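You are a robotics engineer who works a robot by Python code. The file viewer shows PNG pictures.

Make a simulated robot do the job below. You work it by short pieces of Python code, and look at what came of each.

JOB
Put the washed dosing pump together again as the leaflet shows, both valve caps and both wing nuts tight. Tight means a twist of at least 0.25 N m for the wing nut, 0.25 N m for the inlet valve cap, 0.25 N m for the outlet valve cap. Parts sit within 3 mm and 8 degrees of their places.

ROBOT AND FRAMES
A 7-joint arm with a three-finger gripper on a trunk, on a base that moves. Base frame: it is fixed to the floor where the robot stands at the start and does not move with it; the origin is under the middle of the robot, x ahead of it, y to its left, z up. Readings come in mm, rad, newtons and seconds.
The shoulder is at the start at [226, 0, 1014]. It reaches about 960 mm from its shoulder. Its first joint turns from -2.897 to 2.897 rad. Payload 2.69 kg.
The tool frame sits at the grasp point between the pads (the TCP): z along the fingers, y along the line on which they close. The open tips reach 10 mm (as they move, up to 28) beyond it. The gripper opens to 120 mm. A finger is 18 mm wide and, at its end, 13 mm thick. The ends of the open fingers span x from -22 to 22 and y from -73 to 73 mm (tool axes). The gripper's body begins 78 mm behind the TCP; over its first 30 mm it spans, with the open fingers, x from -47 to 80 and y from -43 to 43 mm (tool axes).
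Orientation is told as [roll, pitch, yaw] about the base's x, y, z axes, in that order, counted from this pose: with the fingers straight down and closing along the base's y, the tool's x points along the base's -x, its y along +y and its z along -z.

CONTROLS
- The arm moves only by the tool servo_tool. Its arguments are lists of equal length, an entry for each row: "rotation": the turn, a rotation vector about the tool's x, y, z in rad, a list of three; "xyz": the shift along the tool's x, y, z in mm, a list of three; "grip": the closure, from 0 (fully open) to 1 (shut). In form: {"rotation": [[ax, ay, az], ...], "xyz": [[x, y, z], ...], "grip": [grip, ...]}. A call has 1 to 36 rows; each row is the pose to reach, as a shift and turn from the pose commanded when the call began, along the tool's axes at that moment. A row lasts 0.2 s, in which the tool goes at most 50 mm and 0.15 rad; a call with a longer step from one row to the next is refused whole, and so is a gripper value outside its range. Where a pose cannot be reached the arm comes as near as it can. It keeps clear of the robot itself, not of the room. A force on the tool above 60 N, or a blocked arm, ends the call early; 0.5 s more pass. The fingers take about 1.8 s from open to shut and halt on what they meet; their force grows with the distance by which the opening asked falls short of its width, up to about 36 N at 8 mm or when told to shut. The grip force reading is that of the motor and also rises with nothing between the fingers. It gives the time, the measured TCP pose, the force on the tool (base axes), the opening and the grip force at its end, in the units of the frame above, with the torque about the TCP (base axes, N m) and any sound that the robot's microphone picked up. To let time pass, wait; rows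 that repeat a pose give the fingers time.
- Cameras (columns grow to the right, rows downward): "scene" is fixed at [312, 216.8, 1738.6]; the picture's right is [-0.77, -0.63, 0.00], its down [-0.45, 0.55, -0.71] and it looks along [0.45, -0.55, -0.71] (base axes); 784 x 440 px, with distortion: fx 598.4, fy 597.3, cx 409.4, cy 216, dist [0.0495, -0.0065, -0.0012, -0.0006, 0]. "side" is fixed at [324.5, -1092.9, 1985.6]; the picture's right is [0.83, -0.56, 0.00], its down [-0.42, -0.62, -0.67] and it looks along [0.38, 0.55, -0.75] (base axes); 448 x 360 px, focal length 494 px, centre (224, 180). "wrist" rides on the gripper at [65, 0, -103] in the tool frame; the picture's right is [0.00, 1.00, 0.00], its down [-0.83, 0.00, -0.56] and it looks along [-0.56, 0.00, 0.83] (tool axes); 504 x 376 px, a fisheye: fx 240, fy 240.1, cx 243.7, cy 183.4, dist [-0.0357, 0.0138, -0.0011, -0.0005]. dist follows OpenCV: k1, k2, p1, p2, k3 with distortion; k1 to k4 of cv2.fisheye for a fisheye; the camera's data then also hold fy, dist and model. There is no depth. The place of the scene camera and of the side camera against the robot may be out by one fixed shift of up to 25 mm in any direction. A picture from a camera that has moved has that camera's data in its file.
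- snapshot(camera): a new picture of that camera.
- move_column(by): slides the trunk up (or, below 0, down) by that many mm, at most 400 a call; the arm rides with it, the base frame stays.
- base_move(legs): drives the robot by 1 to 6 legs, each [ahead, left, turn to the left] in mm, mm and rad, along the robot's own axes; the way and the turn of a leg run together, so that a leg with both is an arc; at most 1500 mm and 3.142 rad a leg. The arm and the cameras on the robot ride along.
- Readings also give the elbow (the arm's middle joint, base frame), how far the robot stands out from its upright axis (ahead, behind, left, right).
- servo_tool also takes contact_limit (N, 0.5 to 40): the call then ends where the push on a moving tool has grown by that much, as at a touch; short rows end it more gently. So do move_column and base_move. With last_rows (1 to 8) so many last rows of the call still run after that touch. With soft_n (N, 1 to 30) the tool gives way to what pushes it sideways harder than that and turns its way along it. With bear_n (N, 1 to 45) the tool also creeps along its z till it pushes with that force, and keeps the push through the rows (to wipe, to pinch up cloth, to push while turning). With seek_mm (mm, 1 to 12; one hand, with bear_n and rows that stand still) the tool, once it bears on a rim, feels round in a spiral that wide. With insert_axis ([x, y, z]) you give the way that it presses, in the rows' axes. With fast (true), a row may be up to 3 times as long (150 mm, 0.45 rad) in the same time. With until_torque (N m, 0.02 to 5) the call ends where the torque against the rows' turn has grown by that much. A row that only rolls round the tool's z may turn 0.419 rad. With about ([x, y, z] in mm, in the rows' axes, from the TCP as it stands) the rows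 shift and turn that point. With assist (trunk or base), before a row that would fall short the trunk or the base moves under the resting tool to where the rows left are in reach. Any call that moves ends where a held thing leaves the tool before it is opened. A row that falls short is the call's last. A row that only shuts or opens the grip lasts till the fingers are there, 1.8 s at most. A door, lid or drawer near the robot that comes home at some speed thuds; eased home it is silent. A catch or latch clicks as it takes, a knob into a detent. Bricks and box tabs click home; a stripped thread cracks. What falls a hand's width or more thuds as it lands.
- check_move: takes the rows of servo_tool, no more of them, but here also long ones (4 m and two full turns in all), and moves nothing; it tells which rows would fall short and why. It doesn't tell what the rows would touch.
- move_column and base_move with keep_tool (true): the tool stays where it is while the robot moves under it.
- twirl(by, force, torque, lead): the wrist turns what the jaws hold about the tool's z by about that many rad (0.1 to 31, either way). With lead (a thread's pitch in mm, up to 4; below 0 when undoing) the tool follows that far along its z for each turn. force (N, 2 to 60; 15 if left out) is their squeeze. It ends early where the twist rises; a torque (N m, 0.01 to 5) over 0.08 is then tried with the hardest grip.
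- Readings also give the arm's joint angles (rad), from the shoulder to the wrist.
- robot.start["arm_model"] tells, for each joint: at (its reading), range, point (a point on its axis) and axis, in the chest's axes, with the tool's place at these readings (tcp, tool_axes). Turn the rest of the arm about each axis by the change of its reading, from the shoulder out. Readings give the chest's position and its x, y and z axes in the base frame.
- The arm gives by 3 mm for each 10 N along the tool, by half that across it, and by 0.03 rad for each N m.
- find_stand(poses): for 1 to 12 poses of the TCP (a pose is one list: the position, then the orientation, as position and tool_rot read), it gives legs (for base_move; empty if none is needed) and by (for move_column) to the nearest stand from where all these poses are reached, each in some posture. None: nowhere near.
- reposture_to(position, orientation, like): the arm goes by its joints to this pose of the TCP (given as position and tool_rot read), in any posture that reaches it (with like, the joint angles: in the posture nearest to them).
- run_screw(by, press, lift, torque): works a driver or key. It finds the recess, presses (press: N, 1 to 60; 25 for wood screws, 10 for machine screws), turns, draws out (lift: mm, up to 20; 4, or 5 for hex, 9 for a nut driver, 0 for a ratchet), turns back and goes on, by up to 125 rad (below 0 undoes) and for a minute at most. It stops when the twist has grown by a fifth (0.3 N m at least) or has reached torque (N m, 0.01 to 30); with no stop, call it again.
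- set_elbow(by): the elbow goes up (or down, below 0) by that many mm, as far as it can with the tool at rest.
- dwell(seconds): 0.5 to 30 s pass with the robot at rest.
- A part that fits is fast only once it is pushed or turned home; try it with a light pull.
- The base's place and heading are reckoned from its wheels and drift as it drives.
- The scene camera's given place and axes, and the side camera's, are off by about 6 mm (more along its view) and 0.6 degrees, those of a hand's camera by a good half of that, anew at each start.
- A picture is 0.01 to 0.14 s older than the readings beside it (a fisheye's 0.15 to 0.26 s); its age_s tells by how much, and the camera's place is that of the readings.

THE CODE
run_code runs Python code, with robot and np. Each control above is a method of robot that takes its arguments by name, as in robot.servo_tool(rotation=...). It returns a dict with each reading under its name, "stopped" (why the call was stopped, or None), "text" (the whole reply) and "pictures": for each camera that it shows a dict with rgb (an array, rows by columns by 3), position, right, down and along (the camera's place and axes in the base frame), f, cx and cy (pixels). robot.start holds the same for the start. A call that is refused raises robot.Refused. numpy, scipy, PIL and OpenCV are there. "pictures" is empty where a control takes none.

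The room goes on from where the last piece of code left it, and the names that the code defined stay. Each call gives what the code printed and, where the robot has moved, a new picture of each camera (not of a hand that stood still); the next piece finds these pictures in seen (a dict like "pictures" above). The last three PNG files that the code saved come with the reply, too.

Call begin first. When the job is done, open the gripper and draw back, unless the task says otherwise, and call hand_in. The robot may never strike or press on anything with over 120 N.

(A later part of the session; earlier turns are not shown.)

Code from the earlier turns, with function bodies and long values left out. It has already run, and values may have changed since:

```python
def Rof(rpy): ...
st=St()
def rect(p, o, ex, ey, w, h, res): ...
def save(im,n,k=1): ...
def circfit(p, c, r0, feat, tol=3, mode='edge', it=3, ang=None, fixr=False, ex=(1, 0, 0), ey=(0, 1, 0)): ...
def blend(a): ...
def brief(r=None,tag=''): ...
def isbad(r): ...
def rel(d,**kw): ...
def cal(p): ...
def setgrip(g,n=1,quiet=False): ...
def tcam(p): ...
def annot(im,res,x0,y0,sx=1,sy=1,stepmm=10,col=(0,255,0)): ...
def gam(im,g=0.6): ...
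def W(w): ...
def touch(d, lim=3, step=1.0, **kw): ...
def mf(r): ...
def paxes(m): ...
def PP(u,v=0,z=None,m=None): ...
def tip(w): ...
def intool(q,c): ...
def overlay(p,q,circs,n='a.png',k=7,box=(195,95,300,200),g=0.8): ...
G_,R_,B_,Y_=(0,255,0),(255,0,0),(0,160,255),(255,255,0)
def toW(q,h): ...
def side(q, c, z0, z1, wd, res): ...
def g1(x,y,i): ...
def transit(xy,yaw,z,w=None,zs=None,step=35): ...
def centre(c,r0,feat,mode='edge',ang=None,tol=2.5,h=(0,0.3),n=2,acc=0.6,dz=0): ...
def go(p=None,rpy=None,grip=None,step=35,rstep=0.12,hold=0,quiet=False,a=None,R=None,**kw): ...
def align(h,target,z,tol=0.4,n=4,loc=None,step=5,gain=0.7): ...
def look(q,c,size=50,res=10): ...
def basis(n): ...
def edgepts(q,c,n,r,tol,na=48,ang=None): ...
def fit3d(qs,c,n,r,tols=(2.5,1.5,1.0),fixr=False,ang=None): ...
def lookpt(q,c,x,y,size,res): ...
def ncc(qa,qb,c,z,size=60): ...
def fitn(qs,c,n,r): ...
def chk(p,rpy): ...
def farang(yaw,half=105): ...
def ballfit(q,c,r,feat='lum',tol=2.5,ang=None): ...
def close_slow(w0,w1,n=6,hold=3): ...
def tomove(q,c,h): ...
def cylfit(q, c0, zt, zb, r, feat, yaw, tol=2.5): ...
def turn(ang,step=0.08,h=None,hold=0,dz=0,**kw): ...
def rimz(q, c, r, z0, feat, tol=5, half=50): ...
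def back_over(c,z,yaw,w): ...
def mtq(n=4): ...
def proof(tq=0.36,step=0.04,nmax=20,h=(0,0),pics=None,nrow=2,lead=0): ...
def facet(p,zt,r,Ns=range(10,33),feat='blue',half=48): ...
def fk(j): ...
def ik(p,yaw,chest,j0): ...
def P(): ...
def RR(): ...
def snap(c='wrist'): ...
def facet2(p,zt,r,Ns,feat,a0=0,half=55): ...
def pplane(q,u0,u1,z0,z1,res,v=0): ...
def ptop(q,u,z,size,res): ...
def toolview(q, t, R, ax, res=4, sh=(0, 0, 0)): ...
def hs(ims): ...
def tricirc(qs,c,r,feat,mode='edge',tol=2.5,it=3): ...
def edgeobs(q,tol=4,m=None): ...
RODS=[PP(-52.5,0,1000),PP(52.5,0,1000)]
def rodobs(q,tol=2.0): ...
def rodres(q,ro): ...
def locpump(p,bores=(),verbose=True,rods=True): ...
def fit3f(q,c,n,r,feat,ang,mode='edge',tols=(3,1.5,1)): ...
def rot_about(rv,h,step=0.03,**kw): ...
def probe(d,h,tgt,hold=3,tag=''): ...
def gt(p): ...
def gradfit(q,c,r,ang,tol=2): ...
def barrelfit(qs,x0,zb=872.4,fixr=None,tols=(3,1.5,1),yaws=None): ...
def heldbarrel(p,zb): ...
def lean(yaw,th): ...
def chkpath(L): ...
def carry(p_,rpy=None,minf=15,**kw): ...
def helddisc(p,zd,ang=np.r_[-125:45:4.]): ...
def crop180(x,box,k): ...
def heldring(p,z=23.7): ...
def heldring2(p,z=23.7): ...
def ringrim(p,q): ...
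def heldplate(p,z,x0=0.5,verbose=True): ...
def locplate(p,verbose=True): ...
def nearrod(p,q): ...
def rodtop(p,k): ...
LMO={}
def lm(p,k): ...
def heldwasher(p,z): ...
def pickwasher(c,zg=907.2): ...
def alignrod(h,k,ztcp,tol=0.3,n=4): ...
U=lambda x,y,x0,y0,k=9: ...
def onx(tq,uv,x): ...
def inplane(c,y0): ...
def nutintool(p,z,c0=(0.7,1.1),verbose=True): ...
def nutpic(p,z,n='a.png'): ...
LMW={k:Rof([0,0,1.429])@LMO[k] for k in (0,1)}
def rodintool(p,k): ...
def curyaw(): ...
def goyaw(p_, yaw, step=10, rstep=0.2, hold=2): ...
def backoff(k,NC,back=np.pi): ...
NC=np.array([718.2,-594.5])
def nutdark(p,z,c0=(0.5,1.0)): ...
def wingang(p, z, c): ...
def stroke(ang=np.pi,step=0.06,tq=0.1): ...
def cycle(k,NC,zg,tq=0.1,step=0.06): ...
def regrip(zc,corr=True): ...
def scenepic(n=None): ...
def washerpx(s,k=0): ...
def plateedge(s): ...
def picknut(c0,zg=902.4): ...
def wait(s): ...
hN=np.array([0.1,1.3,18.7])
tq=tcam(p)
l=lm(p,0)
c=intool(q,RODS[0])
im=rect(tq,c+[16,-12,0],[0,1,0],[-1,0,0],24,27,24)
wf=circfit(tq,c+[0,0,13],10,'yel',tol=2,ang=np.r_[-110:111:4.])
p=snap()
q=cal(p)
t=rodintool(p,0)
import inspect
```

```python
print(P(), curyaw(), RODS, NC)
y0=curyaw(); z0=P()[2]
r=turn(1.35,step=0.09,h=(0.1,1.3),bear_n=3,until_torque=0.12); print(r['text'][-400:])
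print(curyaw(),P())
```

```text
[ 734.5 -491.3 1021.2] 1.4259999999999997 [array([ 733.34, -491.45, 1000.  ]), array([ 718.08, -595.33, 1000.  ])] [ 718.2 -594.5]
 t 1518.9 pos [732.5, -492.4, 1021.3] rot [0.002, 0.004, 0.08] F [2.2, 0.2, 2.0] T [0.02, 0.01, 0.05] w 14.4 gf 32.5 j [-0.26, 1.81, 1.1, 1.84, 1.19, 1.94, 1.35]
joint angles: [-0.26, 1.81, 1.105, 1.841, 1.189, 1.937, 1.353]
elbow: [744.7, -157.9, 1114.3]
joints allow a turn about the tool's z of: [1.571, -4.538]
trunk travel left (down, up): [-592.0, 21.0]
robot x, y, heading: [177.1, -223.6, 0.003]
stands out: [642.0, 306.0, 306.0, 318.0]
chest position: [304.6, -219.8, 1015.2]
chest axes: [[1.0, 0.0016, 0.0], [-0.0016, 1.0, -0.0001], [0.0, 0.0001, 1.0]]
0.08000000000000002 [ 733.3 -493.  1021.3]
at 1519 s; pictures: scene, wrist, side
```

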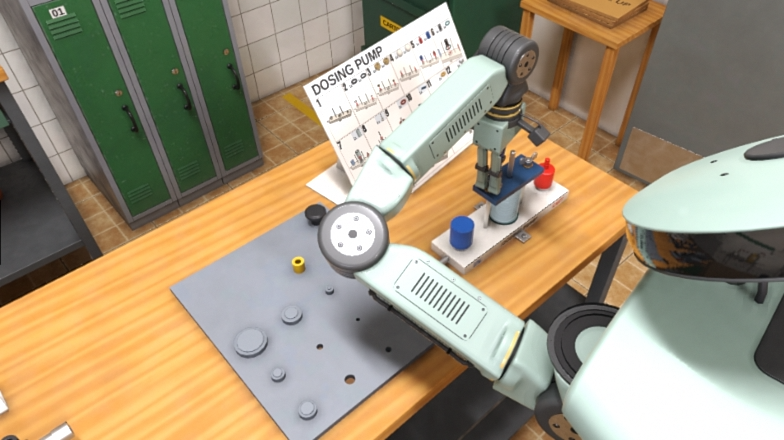

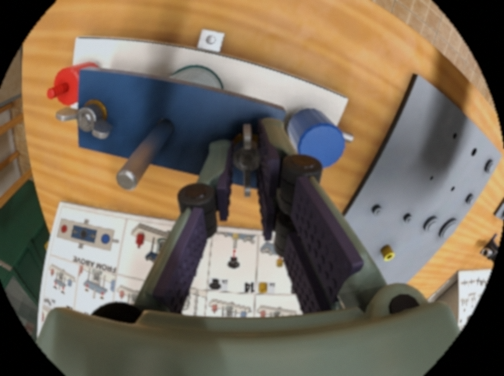

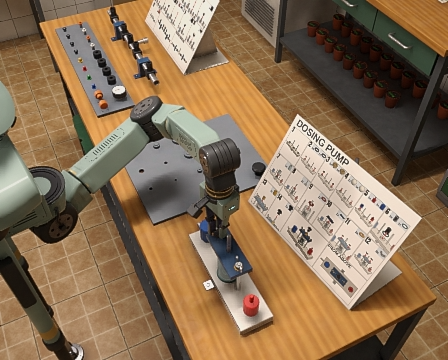

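```python
r=turn(1.35,step=0.09,h=(0.1,1.3),bear_n=3,until_torque=0.12)
print(curyaw(),P())
tot2=1.426-curyaw()
f0=mf() if 'mf' in globals() else None
print(f0)
r=rel([0,0,2.5],step=0.5,a=0,hold=3,contact_limit=6); print(r['stopped'])
```

```text
t 1522.7 pos [731.0, -492.3, 1020.1] rot [0.004, -0.003, -1.276] F [3.0, 0.4, 3.4] T [0.01, -0.02, 0.03] w 14.4 gf 31.8 j [-0.21, 1.72, 1.03, 1.85, 1.25, 2.03, 2.66]
-1.276 [ 731.8 -492.9 1020.1]
Traceback (most recent call last):
  File "code201", line 4, in <module>
    f0=mf() if 'mf' in globals() else None
       ~~^^
TypeError: mf() missing 1 required positional argument: 'r'
at 1523 s; pictures: scene, wrist, side
```

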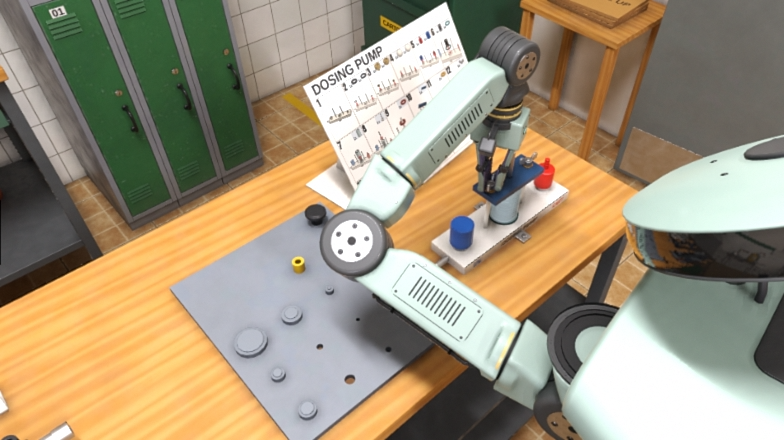

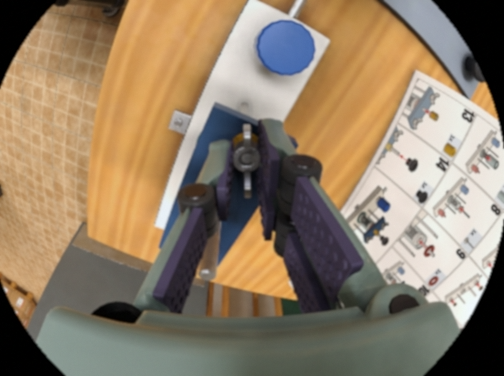

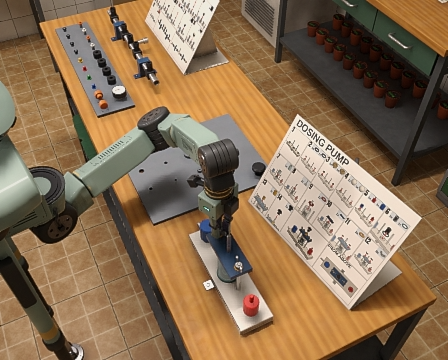

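```python
tot2=1.426-curyaw()
p0=P().copy()
r=rel([0,0,3.0],step=0.5,a=0,hold=3,contact_limit=7); print(r['stopped'], r['text'][:300])
print(P()-p0)
```

```text
t 1524.8 pos [730.9, -492.3, 1020.1] rot [0.004, -0.003, -1.28] F [4.0, 0.0, -3.4] T [-0.02, -0.05, 0.03] w 14.4 gf 32.3 j [-0.28, 1.85, 1.12, 1.85, 1.17, 1.9, 2.72] mean force: [3.66, -0.48, -3.42]
None time: 1524.8
position: [730.9, -492.3, 1020.1]
tool_rot: [0.004, -0.003, -1.28]
wrist_force: [4.0, 0.0, -3.4]
mean force: [3.66, -0.48, -3.42]
wrist_torque: [-0.02, -0.05, 0.03]
gripper_width: 14.4
gripper_force: 32.3
joint angles: [-0.279, 1.847, 1.121, 1.85, 1.166, 1.904, 2.719]
elbow: [740.6, -15
[-0.1  0.   0. ]
at 1525 s; pictures: scene, wrist, side
```

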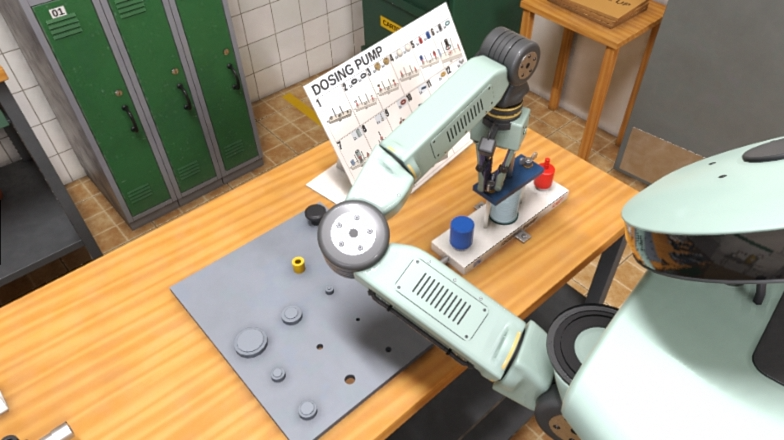

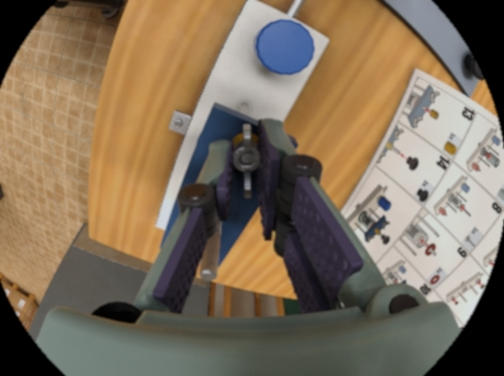

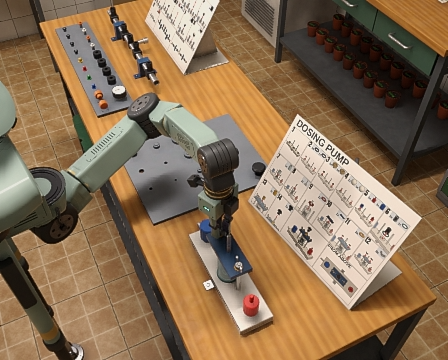

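```python
r=rel([0,0,-2.0],step=0.5,a=0,hold=2)
NC0=np.array([732.7,-491.8])
r,d=cycle(0,NC0,1020.3); tot2+=d; print('tot2',tot2, r['stopped'])
```

```text
t 1526.3 pos [731.0, -492.3, 1020.1] rot [0.002, -0.001, -1.277] F [0.1, 0.4, -0.7] T [0.0, 0.03, 0.02] w 14.4 gf 32.3 j [-0.28, 1.84, 1.12, 1.85, 1.17, 1.9, 2.72] mean force: [0.15, -0.14, 0.27]
 t 1534.3 pos [731.2, -489.2, 1046.2] rot [0.0, 0.002, 1.864] F [0.2, -0.4, 1.0] T [-0.01, 0.0, 0.02] w 25.3 gf 0.0 j [-0.34, 2.01, 1.19, 1.81, 1.04, 1.8, -0.34] mean force: [0.22, 0.01, -0.14]
  wings [  0.24 102.84]
  nut [ 1.09  0.32 46.43] 3.91 0.01
 t 1540.1 pos [732.5, -491.5, 1019.5] rot [0.004, -0.001, 1.623] F [-1.3, 0.2, 0.6] T [-0.05, 0.02, 0.07] w 14.3 gf 31.3 j [-0.33, 1.94, 1.2, 1.85, 1.1, 1.8, -0.12] mean force: [-2.12, -0.29, -0.2]
 t 1545.5 pos [733.2, -491.5, 1019.6] rot [0.001, 0.004, 0.141] F [-1.3, -0.2, 2.1] T [0.03, 0.05, 0.07] w 14.3 gf 31.0 j [-0.24, 1.75, 1.07, 1.85, 1.23, 1.99, 1.27]
 t 1550.8 pos [732.1, -491.9, 1017.3] rot [0.0, 0.002, -1.342] F [2.1, -2.2, 3.6] T [0.04, -0.03, 0.05] w 14.1 gf 30.2 j [-0.21, 1.71, 1.04, 1.85, 1.26, 2.03, 2.73]
  turned 2.97 z 1017.3
tot2 5.667 None
at 1551 s; pictures: scene, wrist, side, b.png
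```

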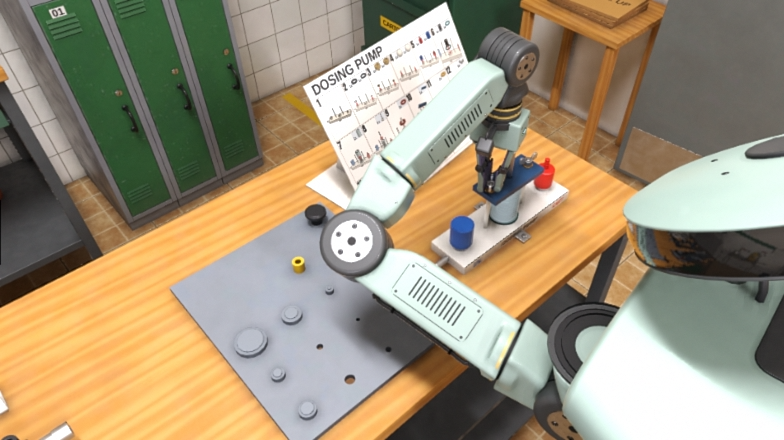

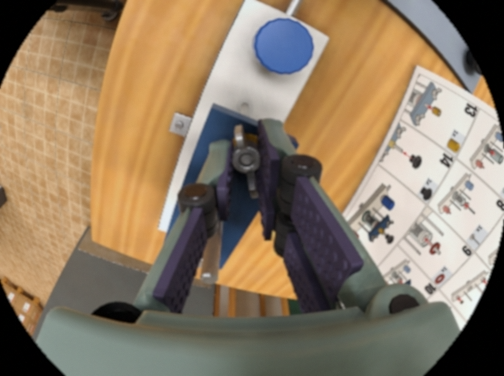

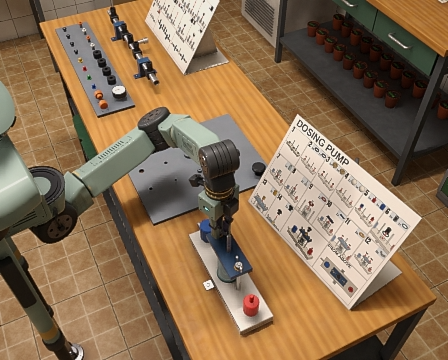

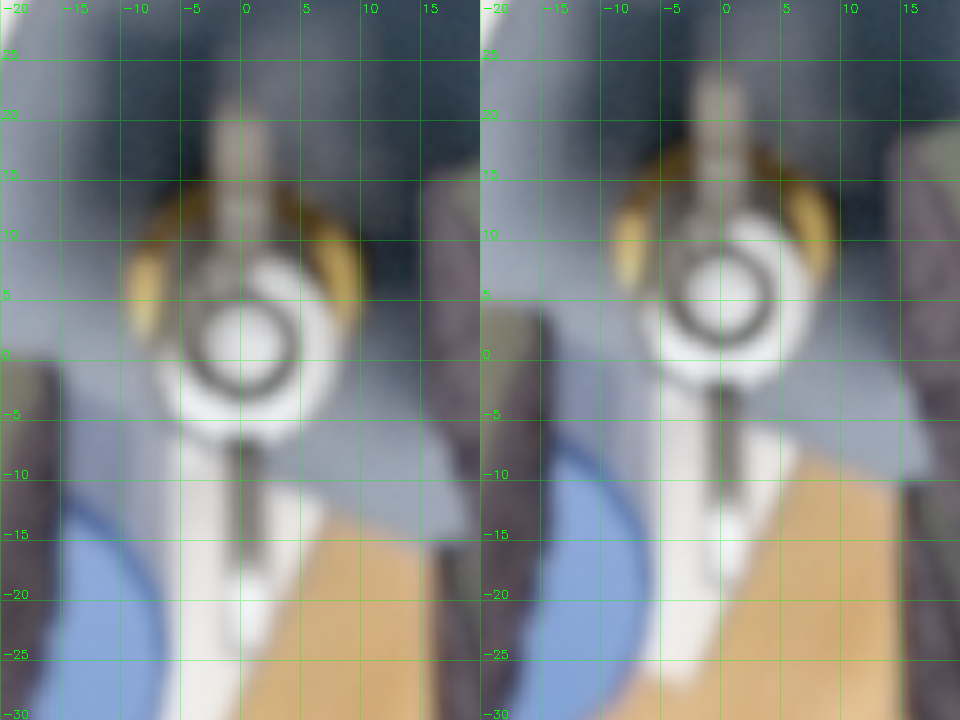

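```python
yawN2=curyaw()+0.24
zc=backoff(0,NC0,back=np.pi+0.24)
p=snap(); q=cal(p); zz=q['t'][2]-999.5; a=nutdark(p,zz); print(a, wingang(p,zz,a[0]))
nutpic(p,zz,'b.png')
```

```text
t 1559.6 pos [733.1, -490.3, 1041.8] rot [0.0, 0.005, 2.033] F [-0.5, 0.1, 0.1] T [0.03, 0.01, 0.02] w 25.2 gf 0.0 j [-0.36, 2.05, 1.23, 1.81, 1.01, 1.75, -0.48] mean force: [-0.01, -0.1, 0.08]
(array([ 1.29,  0.57, 42.28]), np.float64(4.169949210849774), 0.2522386650333306) (np.float64(-0.009999999999999565), np.float64(133.38670300400128))
at 1560 s; pictures: scene, wrist, side, b.png
```

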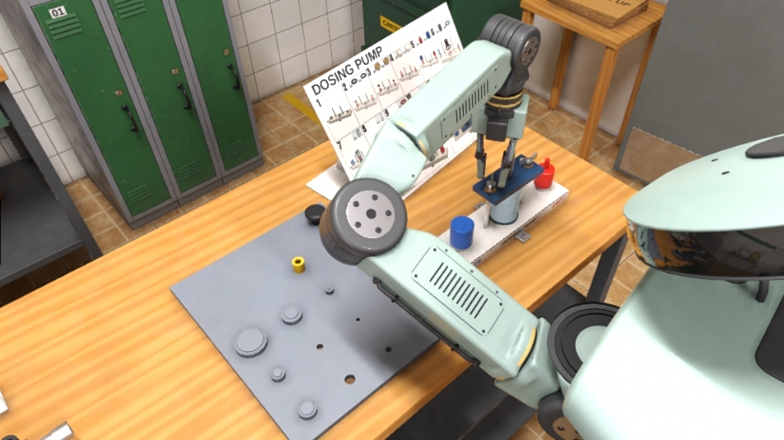

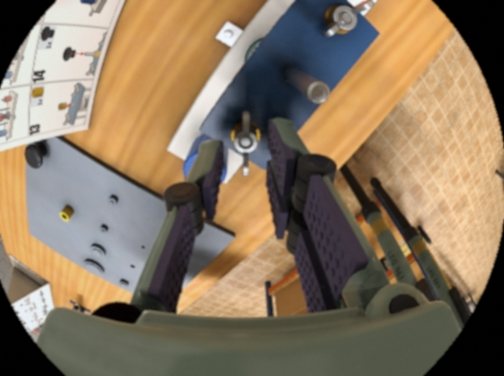

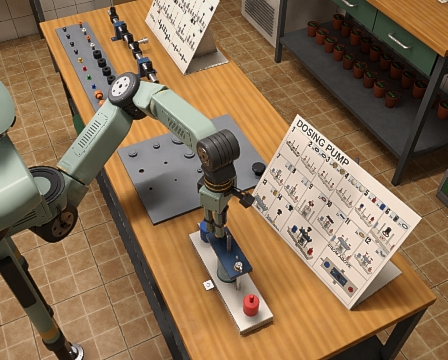

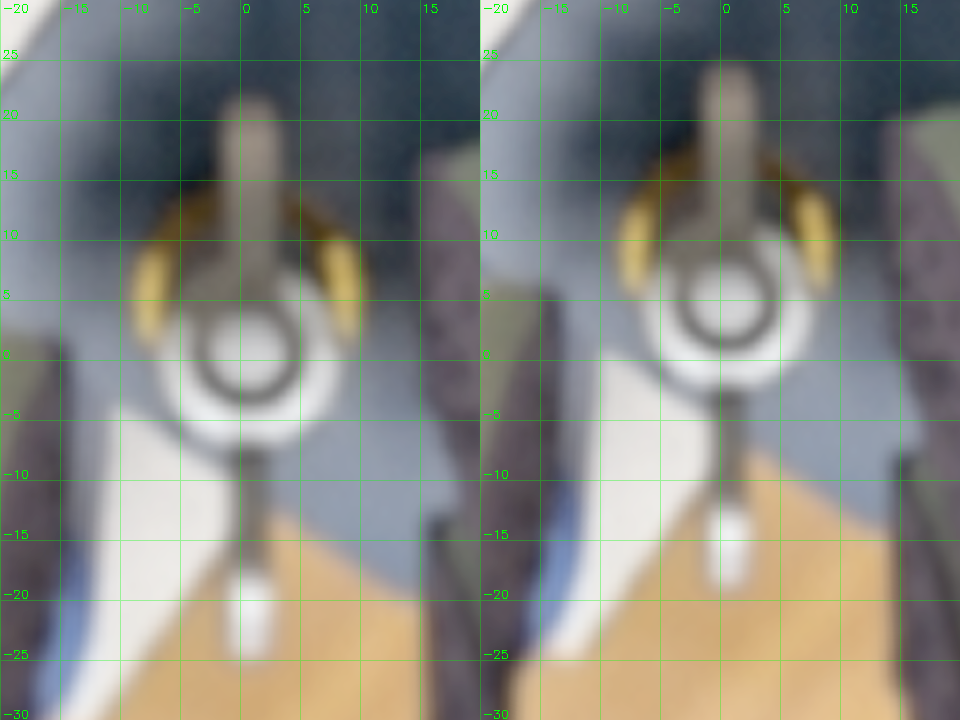

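```python
regrip(1020.0)
r,d=stroke(np.pi,step=0.06,tq=0.1); tot2+=d; print('tot2',tot2,r['stopped'])
def cyc2(k,NC,zg,tq=0.1,step=0.06,ang=np.pi):
    zc=backoff(k,NC)
    p=snap(); q=cal(p); zz=q['t'][2]-999.5; a=nutdark(p,zz); w=wingang(p,zz,a[0]); print('  wings',np.round(w,2))
    nutpic(p,zz,'b.png')
    regrip(zg)
    return stroke(min(ang,curyaw()+1.35),step=step,tq=tq)
if not isbad(r):
    r,d=cyc2(0,NC0,1019.6); tot2+=d; print('tot2',tot2,r['stopped'])
```

```text
nut [ 1.34  0.6  41.78] 4.04 0.2
 t 1563.8 pos [731.7, -490.0, 1019.8] rot [0.002, 0.005, 2.032] F [-1.9, -0.9, 0.6] T [-0.02, 0.02, -0.01] w 14.6 gf 32.1 j [-0.37, 2.03, 1.25, 1.85, 1.04, 1.71, -0.49] mean force: [-1.2, -0.95, -0.24]
 t 1569.6 pos [733.9, -492.9, 1019.9] rot [-0.003, 0.006, 0.468] F [0.9, -1.3, 2.7] T [0.02, 0.02, 0.0] w 14.6 gf 31.4 j [-0.27, 1.8, 1.11, 1.85, 1.19, 1.93, 0.96]
 t 1575.4 pos [732.3, -492.1, 1020.1] rot [-0.003, 0.002, -1.108] F [0.0, 0.0, 3.5] T [-0.01, -0.04, 0.06] w 14.6 gf 31.9 j [-0.21, 1.71, 1.04, 1.85, 1.26, 2.03, 2.5]
  turned 3.14 z 1020.1
tot2 8.807 None
 t 1583.3 pos [731.7, -489.9, 1044.3] rot [0.004, 0.005, 2.033] F [-0.2, 0.4, 0.5] T [-0.02, 0.01, -0.02] w 25.2 gf 0.1 j [-0.34, 2.01, 1.19, 1.81, 1.04, 1.8, -0.5] mean force: [0.3, -0.03, -0.22]
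  wings [ -0.02 139.63]
  nut [ 2.19  0.23 44.25] 4.1 0.3
 t 1587.6 pos [733.9, -489.4, 1018.8] rot [0.004, 0.005, 2.031] F [-0.1, 0.4, 0.6] T [0.0, 0.0, -0.05] w 15.0 gf 31.4 j [-0.35, 1.98, 1.22, 1.86, 1.07, 1.76, -0.51] mean force: [0.15, 0.09, -0.03]
 t 1593.8 pos [732.0, -492.2, 1019.5] rot [-0.003, -0.003, 0.467] F [2.8, 2.1, 1.4] T [0.05, -0.05, -0.01] w 14.4 gf 31.0 j [-0.25, 1.78, 1.08, 1.85, 1.22, 1.96, 0.95]
 t 1599.6 pos [732.8, -491.8, 1017.9] rot [0.002, -0.002, -1.106] F [5.0, -0.2, 3.8] T [-0.01, -0.15, 0.05] w 14.4 gf 31.1 j [-0.21, 1.71, 1.03, 1.86, 1.26, 2.03, 2.49]
  turned 3.14 z 1017.9
tot2 11.944 None
at 1600 s; pictures: scene, wrist, side, b.png
```

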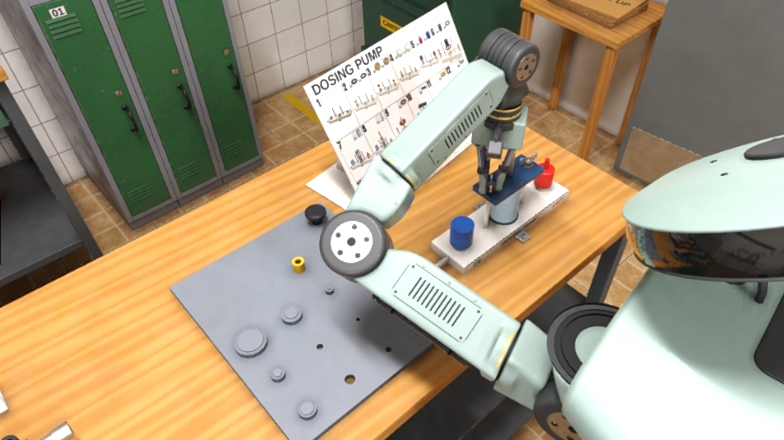

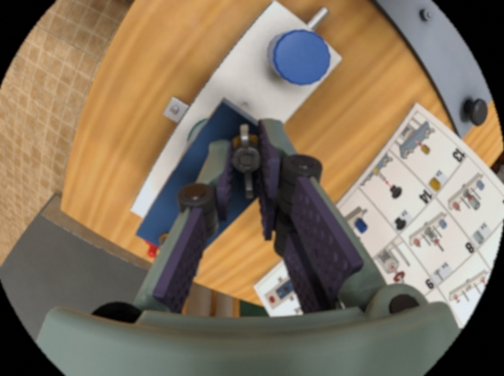

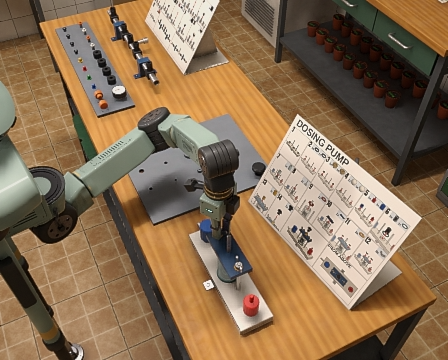

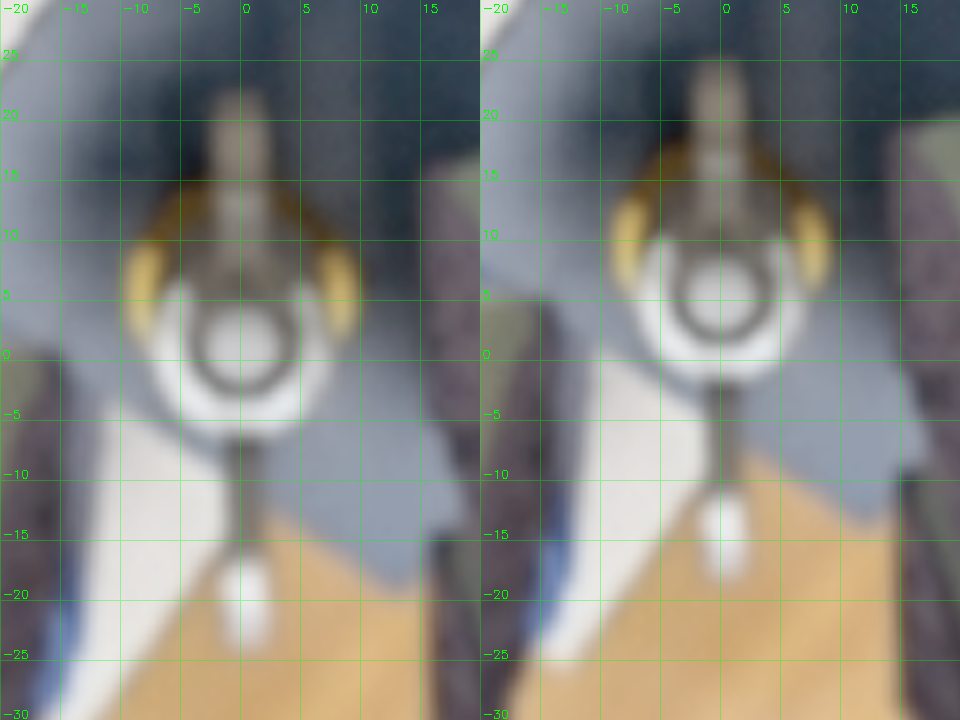

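```python
for zg in (1019.0,1018.4):
    r,d=cyc2(0,NC0,zg); tot2+=d; print('tot2',tot2,r['stopped'])
    if isbad(r): break
print(plateedge(scenepic('c.png')))
```

```text
t 1608.1 pos [729.4, -491.8, 1041.2] rot [0.003, 0.004, 2.036] F [1.8, -0.2, -0.3] T [0.01, 0.0, -0.01] w 24.4 gf 0.1 j [-0.35, 2.01, 1.19, 1.82, 1.04, 1.78, -0.51] mean force: [0.24, -0.01, -0.02]
  wings [ 0.15 99.32]
  nut [ 0.57  1.12 40.74] 7.45 0.15
 t 1612.4 pos [731.7, -490.6, 1019.3] rot [-0.005, 0.002, 2.041] F [5.6, 3.6, 0.0] T [0.04, -0.1, 0.02] w 15.4 gf 35.3 j [-0.35, 1.99, 1.22, 1.86, 1.07, 1.75, -0.52] mean force: [5.4, 2.48, 0.23]
 t 1618.2 pos [734.1, -492.4, 1019.2] rot [-0.005, -0.004, 0.475] F [13.1, 1.6, 2.8] T [-0.02, -0.33, 0.02] w 14.4 gf 34.7 j [-0.25, 1.78, 1.08, 1.86, 1.22, 1.96, 0.94]
 t 1623.9 pos [732.0, -492.3, 1017.8] rot [0.003, -0.009, -1.091] F [14.5, -1.1, 1.3] T [0.04, -0.34, 0.02] w 13.9 gf 34.5 j [-0.21, 1.71, 1.03, 1.86, 1.26, 2.03, 2.48]
  turned 3.13 z 1017.8
tot2 15.076 None
 t 1632.8 pos [728.2, -490.8, 1042.8] rot [0.01, -0.009, 2.039] F [0.2, 0.8, -1.0] T [-0.02, 0.01, 0.02] w 25.3 gf 0.1 j [-0.34, 2.03, 1.2, 1.8, 1.02, 1.79, -0.51] mean force: [-0.2, 0.16, -0.04]
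  wings [ 0.16 47.38]
  nut [ 0.71  1.21 42.85] 7.28 0.16
 t 1637.0 pos [732.6, -489.0, 1017.5] rot [0.003, -0.007, 2.042] F [5.9, 1.5, 0.8] T [0.01, -0.11, -0.04] w 15.6 gf 36.4 j [-0.35, 2.0, 1.23, 1.86, 1.05, 1.75, -0.52] mean force: [5.59, 1.25, -0.18]
 t 1643.6 pos [733.8, -489.6, 1016.9] rot [-0.001, -0.008, 0.48] F [17.6, 1.1, 3.2] T [0.13, -0.47, 0.08] w 15.6 gf 36.2 j [-0.26, 1.78, 1.09, 1.86, 1.22, 1.96, 0.94]
 t 1649.3 pos [731.9, -492.2, 1017.5] rot [0.003, -0.002, -1.091] F [16.5, -2.8, 3.5] T [0.0, -0.3, 0.04] w 13.7 gf 36.2 j [-0.21, 1.71, 1.04, 1.86, 1.26, 2.03, 2.48]
  turned 3.13 z 1017.5
tot2 18.209 None
[193.75 195.9  198.05 170.75 168.   173.2 ]
at 1649 s; pictures: scene, wrist, side, b.png, c.png
```

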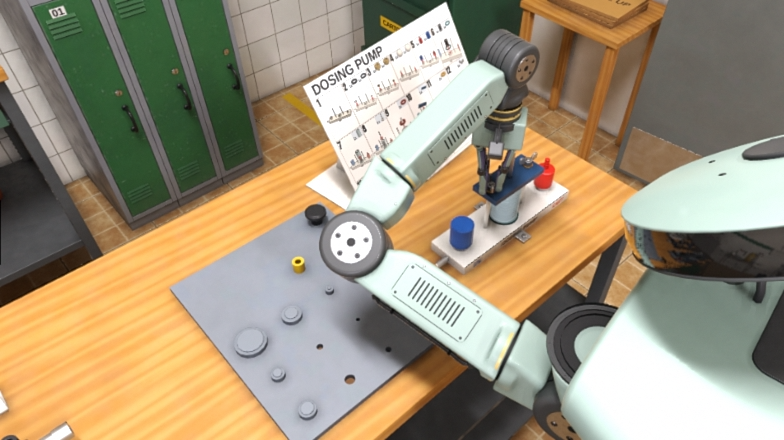

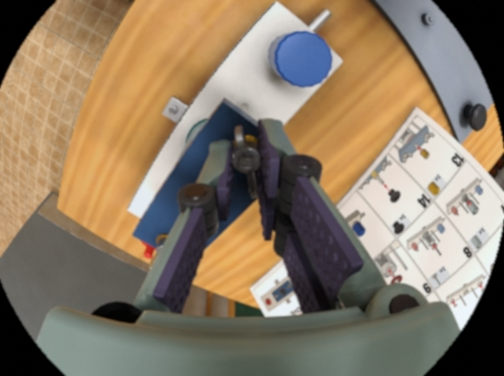

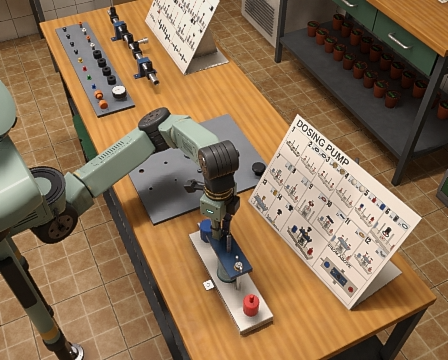

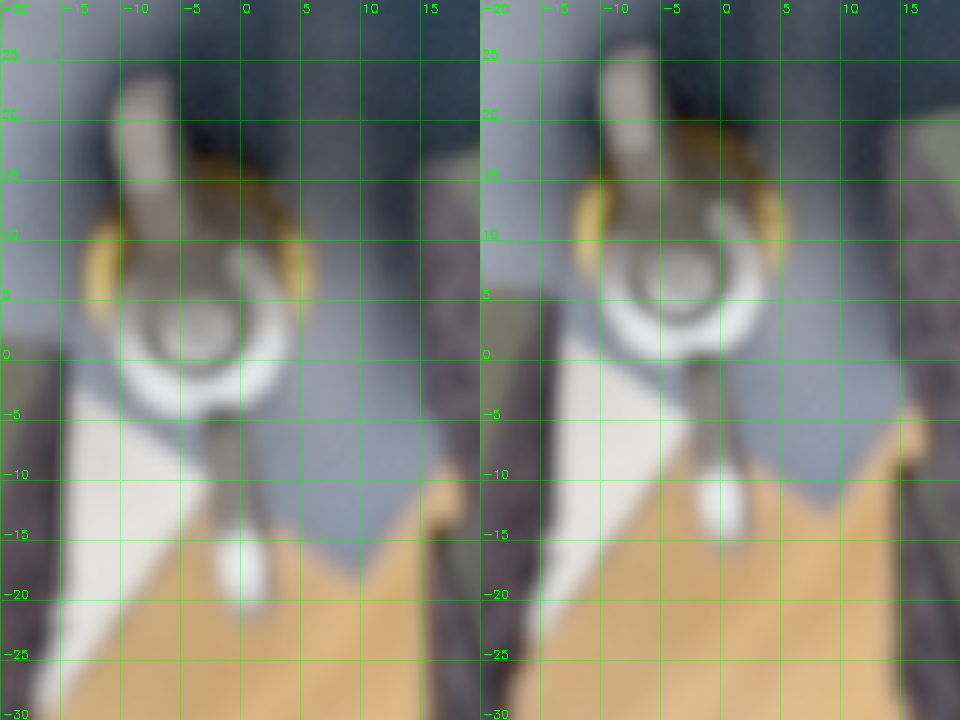

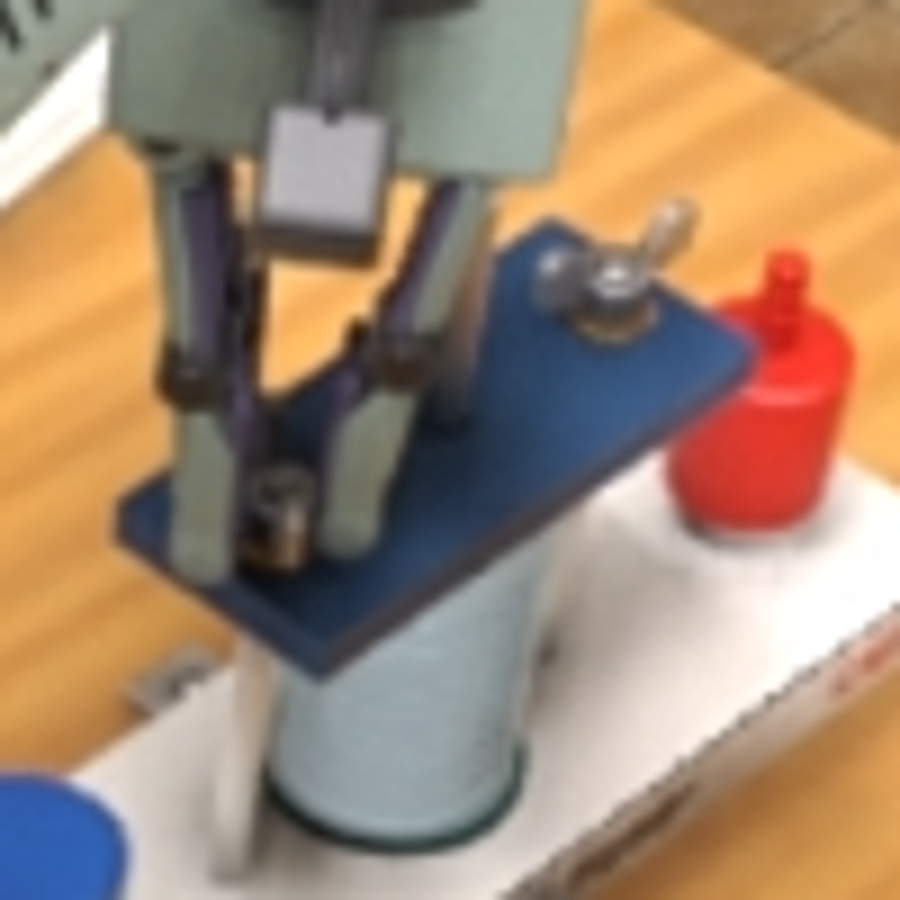

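```python
def backoff2(k,NC,back=np.pi,zc=1018):
    y=curyaw()
    setgrip(W(25),n=4,quiet=True); blend(1)
    r=rel([0,0,zc+24-P()[2]],step=6,a=0,hold=2,quiet=True); assert not isbad(r); blend(1)
    y2=y+back; tgt=np.r_[NC[:2],zc+24]-Rof([0,0,y2])@np.array([0.1,1.3,0])
    goyaw(tgt,y2,hold=3); blend(1); brief()
    if np.linalg.norm(P()-tgt)>1.3:
        r=go(tgt,[0,0,y2],hold=3,a=0)
backoff2(0,NC0,np.pi+0.2)
p=snap(); q=cal(p); zz=q['t'][2]-999.5; a=nutdark(p,zz); print(a, wingang(p,zz,a[0]))
nutpic(p,zz,'b.png'); print(plateedge(scenepic('c.png')))
```

```text
t 1658.8 pos [732.9, -491.8, 1043.2] rot [-0.004, -0.002, 2.246] F [0.1, -0.1, -0.2] T [0.02, -0.01, -0.01] w 25.3 gf 0.1 j [-0.36, 2.06, 1.23, 1.8, 1.0, 1.76, -0.69] mean force: [0.02, 0.15, -0.08]
 t 1659.7 pos [731.8, -488.9, 1041.7] rot [-0.001, -0.001, 2.254] F [-0.4, -0.2, -0.2] T [-0.01, 0.01, -0.03] w 25.3 gf 0.0 j [-0.36, 2.06, 1.23, 1.81, 1.0, 1.75, -0.7] mean force: [-0.12, 0.0, 0.28]
(array([ 2.12,  1.28, 42.24]), np.float64(3.9541804202427993), 0.22474148161448837) (np.float64(-0.019999999999999574), np.float64(125.71109321313288))
[193.6  195.4  197.95 182.35 178.45 173.35]
at 1660 s; pictures: scene, wrist, side, b.png, c.png
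```

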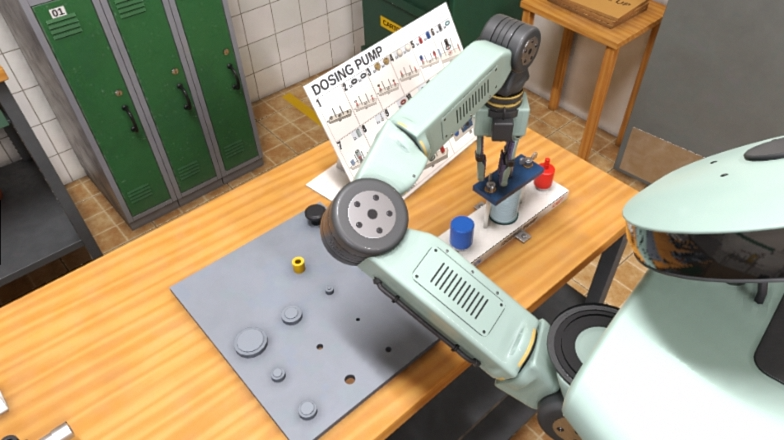

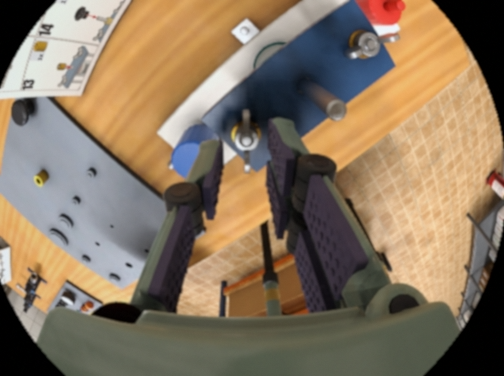

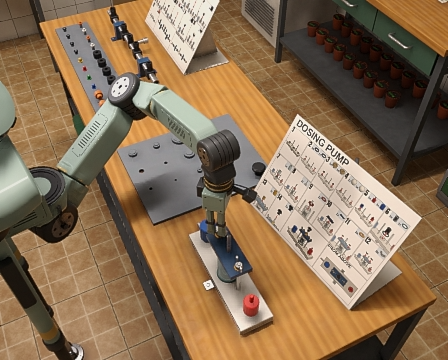

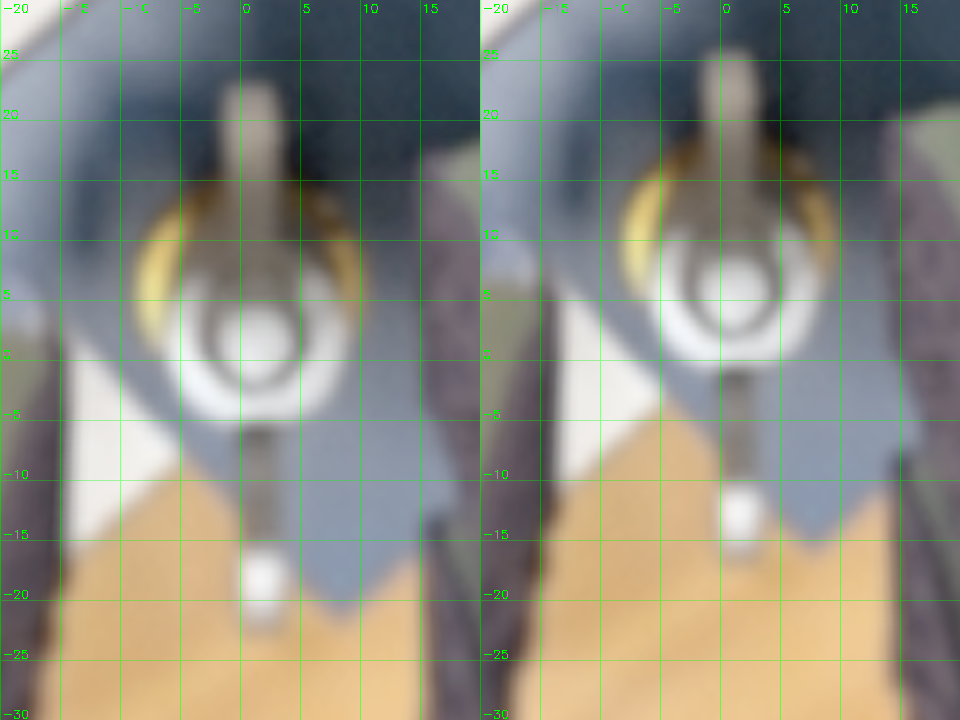

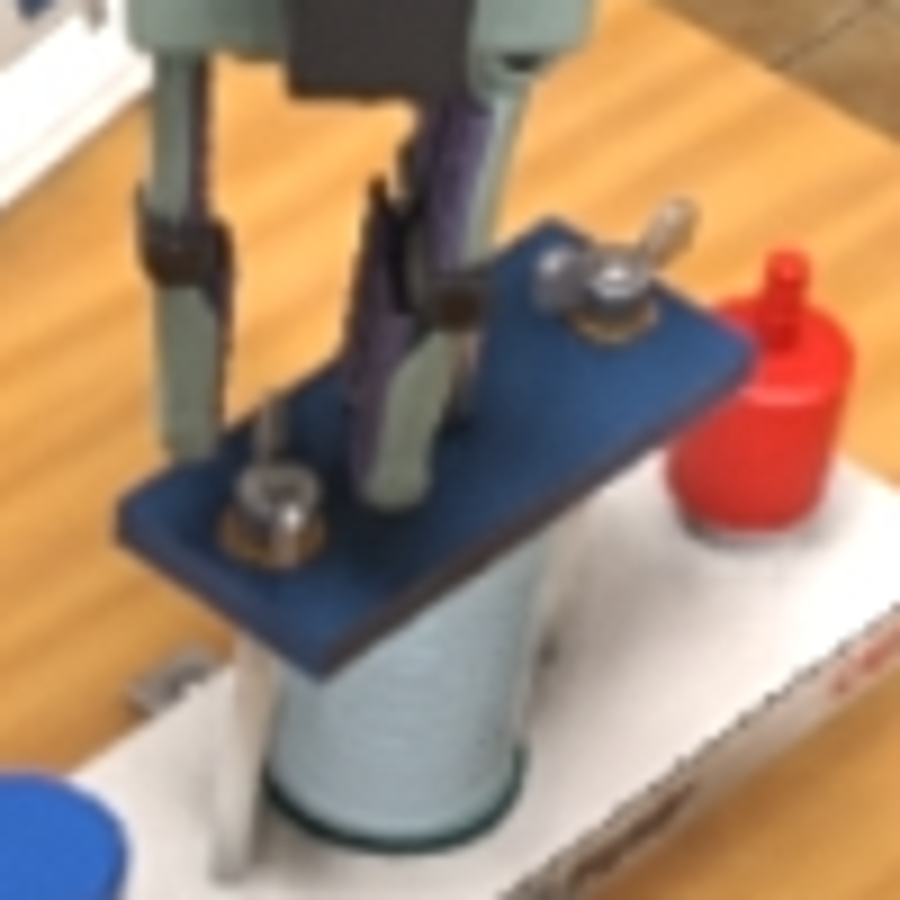

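```python
tot2-=0.22
def regrip2(zc,d=(0,0)):
    q=cal(snap()); dz=zc-q['t'][2]
    r=go(st.cp+RR()@np.array([d[0],d[1],0])+[0,0,dz+8],step=6,a=0,quiet=True,contact_limit=4); assert not isbad(r)
    r=touch([0,0,-8],lim=3,step=2,hold=2,quiet=True); assert not isbad(r)
    setgrip(W(18),quiet=True); r=setgrip(W(4),n=2); assert r['gripper_force']>20 and 13<r['gripper_width']<16.5
    blend(1)
regrip2(1017.8,(0.9,0))
r,d=stroke(np.pi,step=0.06,tq=0.12); tot2+=d; print('tot2',tot2,r['stopped'])
```

```text
t 1664.0 pos [732.8, -490.4, 1018.7] rot [-0.001, -0.001, 2.253] F [0.9, 1.0, -0.5] T [0.02, -0.04, -0.06] w 14.7 gf 34.3 j [-0.37, 2.04, 1.26, 1.85, 1.03, 1.71, -0.71] mean force: [0.65, 0.3, 0.01]
 t 1669.8 pos [733.5, -491.9, 1018.1] rot [-0.003, -0.002, 0.689] F [5.5, 2.1, 2.2] T [0.07, -0.05, 0.04] w 14.5 gf 32.7 j [-0.27, 1.81, 1.11, 1.85, 1.19, 1.93, 0.74]
 t 1675.6 pos [731.3, -492.1, 1017.4] rot [0.002, -0.001, -0.884] F [6.4, 1.4, 3.7] T [-0.03, -0.14, 0.07] w 14.5 gf 32.9 j [-0.21, 1.71, 1.04, 1.86, 1.26, 2.03, 2.27]
  turned 3.14 z 1017.4
tot2 21.126 None
at 1676 s; pictures: scene, wrist, side
```

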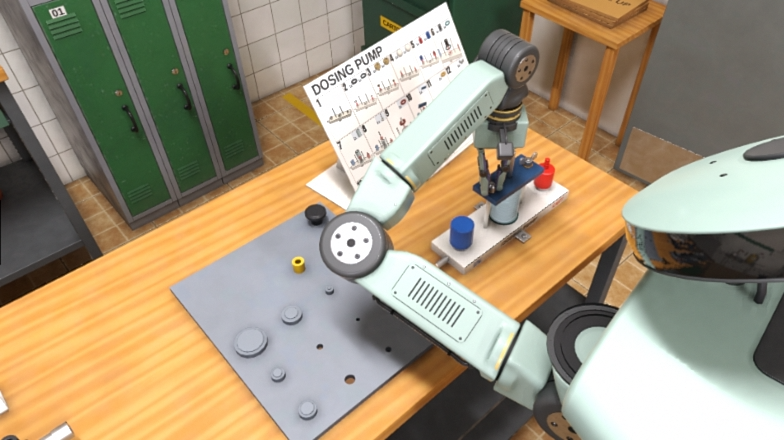

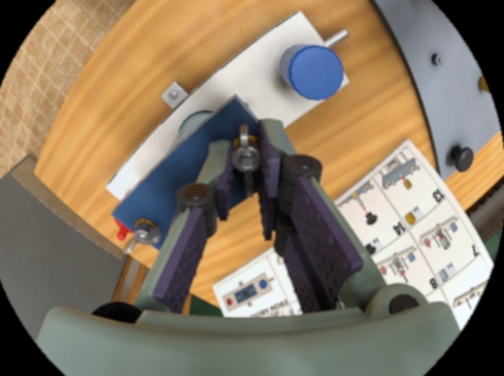

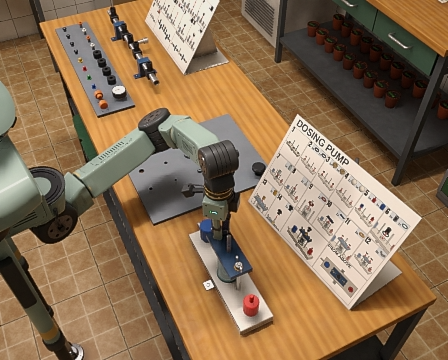

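```python
backoff2(0,NC0,np.pi)
p=snap(); q=cal(p); zz=q['t'][2]-997; a=nutdark(p,zz); print(a, wingang(p,zz,a[0]))
nutpic(p,zz,'b.png'); print(plateedge(scenepic('c.png')))
```

```text
t 1684.5 pos [732.5, -491.2, 1042.6] rot [0.001, 0.002, 2.254] F [0.1, 0.1, 1.0] T [0.01, -0.04, 0.01] w 25.3 gf 0.0 j [-0.34, 2.01, 1.19, 1.81, 1.04, 1.8, -0.72] mean force: [-0.09, 0.06, 0.03]
(array([ 1.02,  1.4 , 45.32]), np.float64(3.998303007245055), 0.16015119545333945) (np.float64(-0.09999999999999964), np.float64(154.5684075301931))
[193.65 195.35 197.95 182.35 178.45 173.45]
at 1685 s; pictures: scene, wrist, side, b.png, c.png
```

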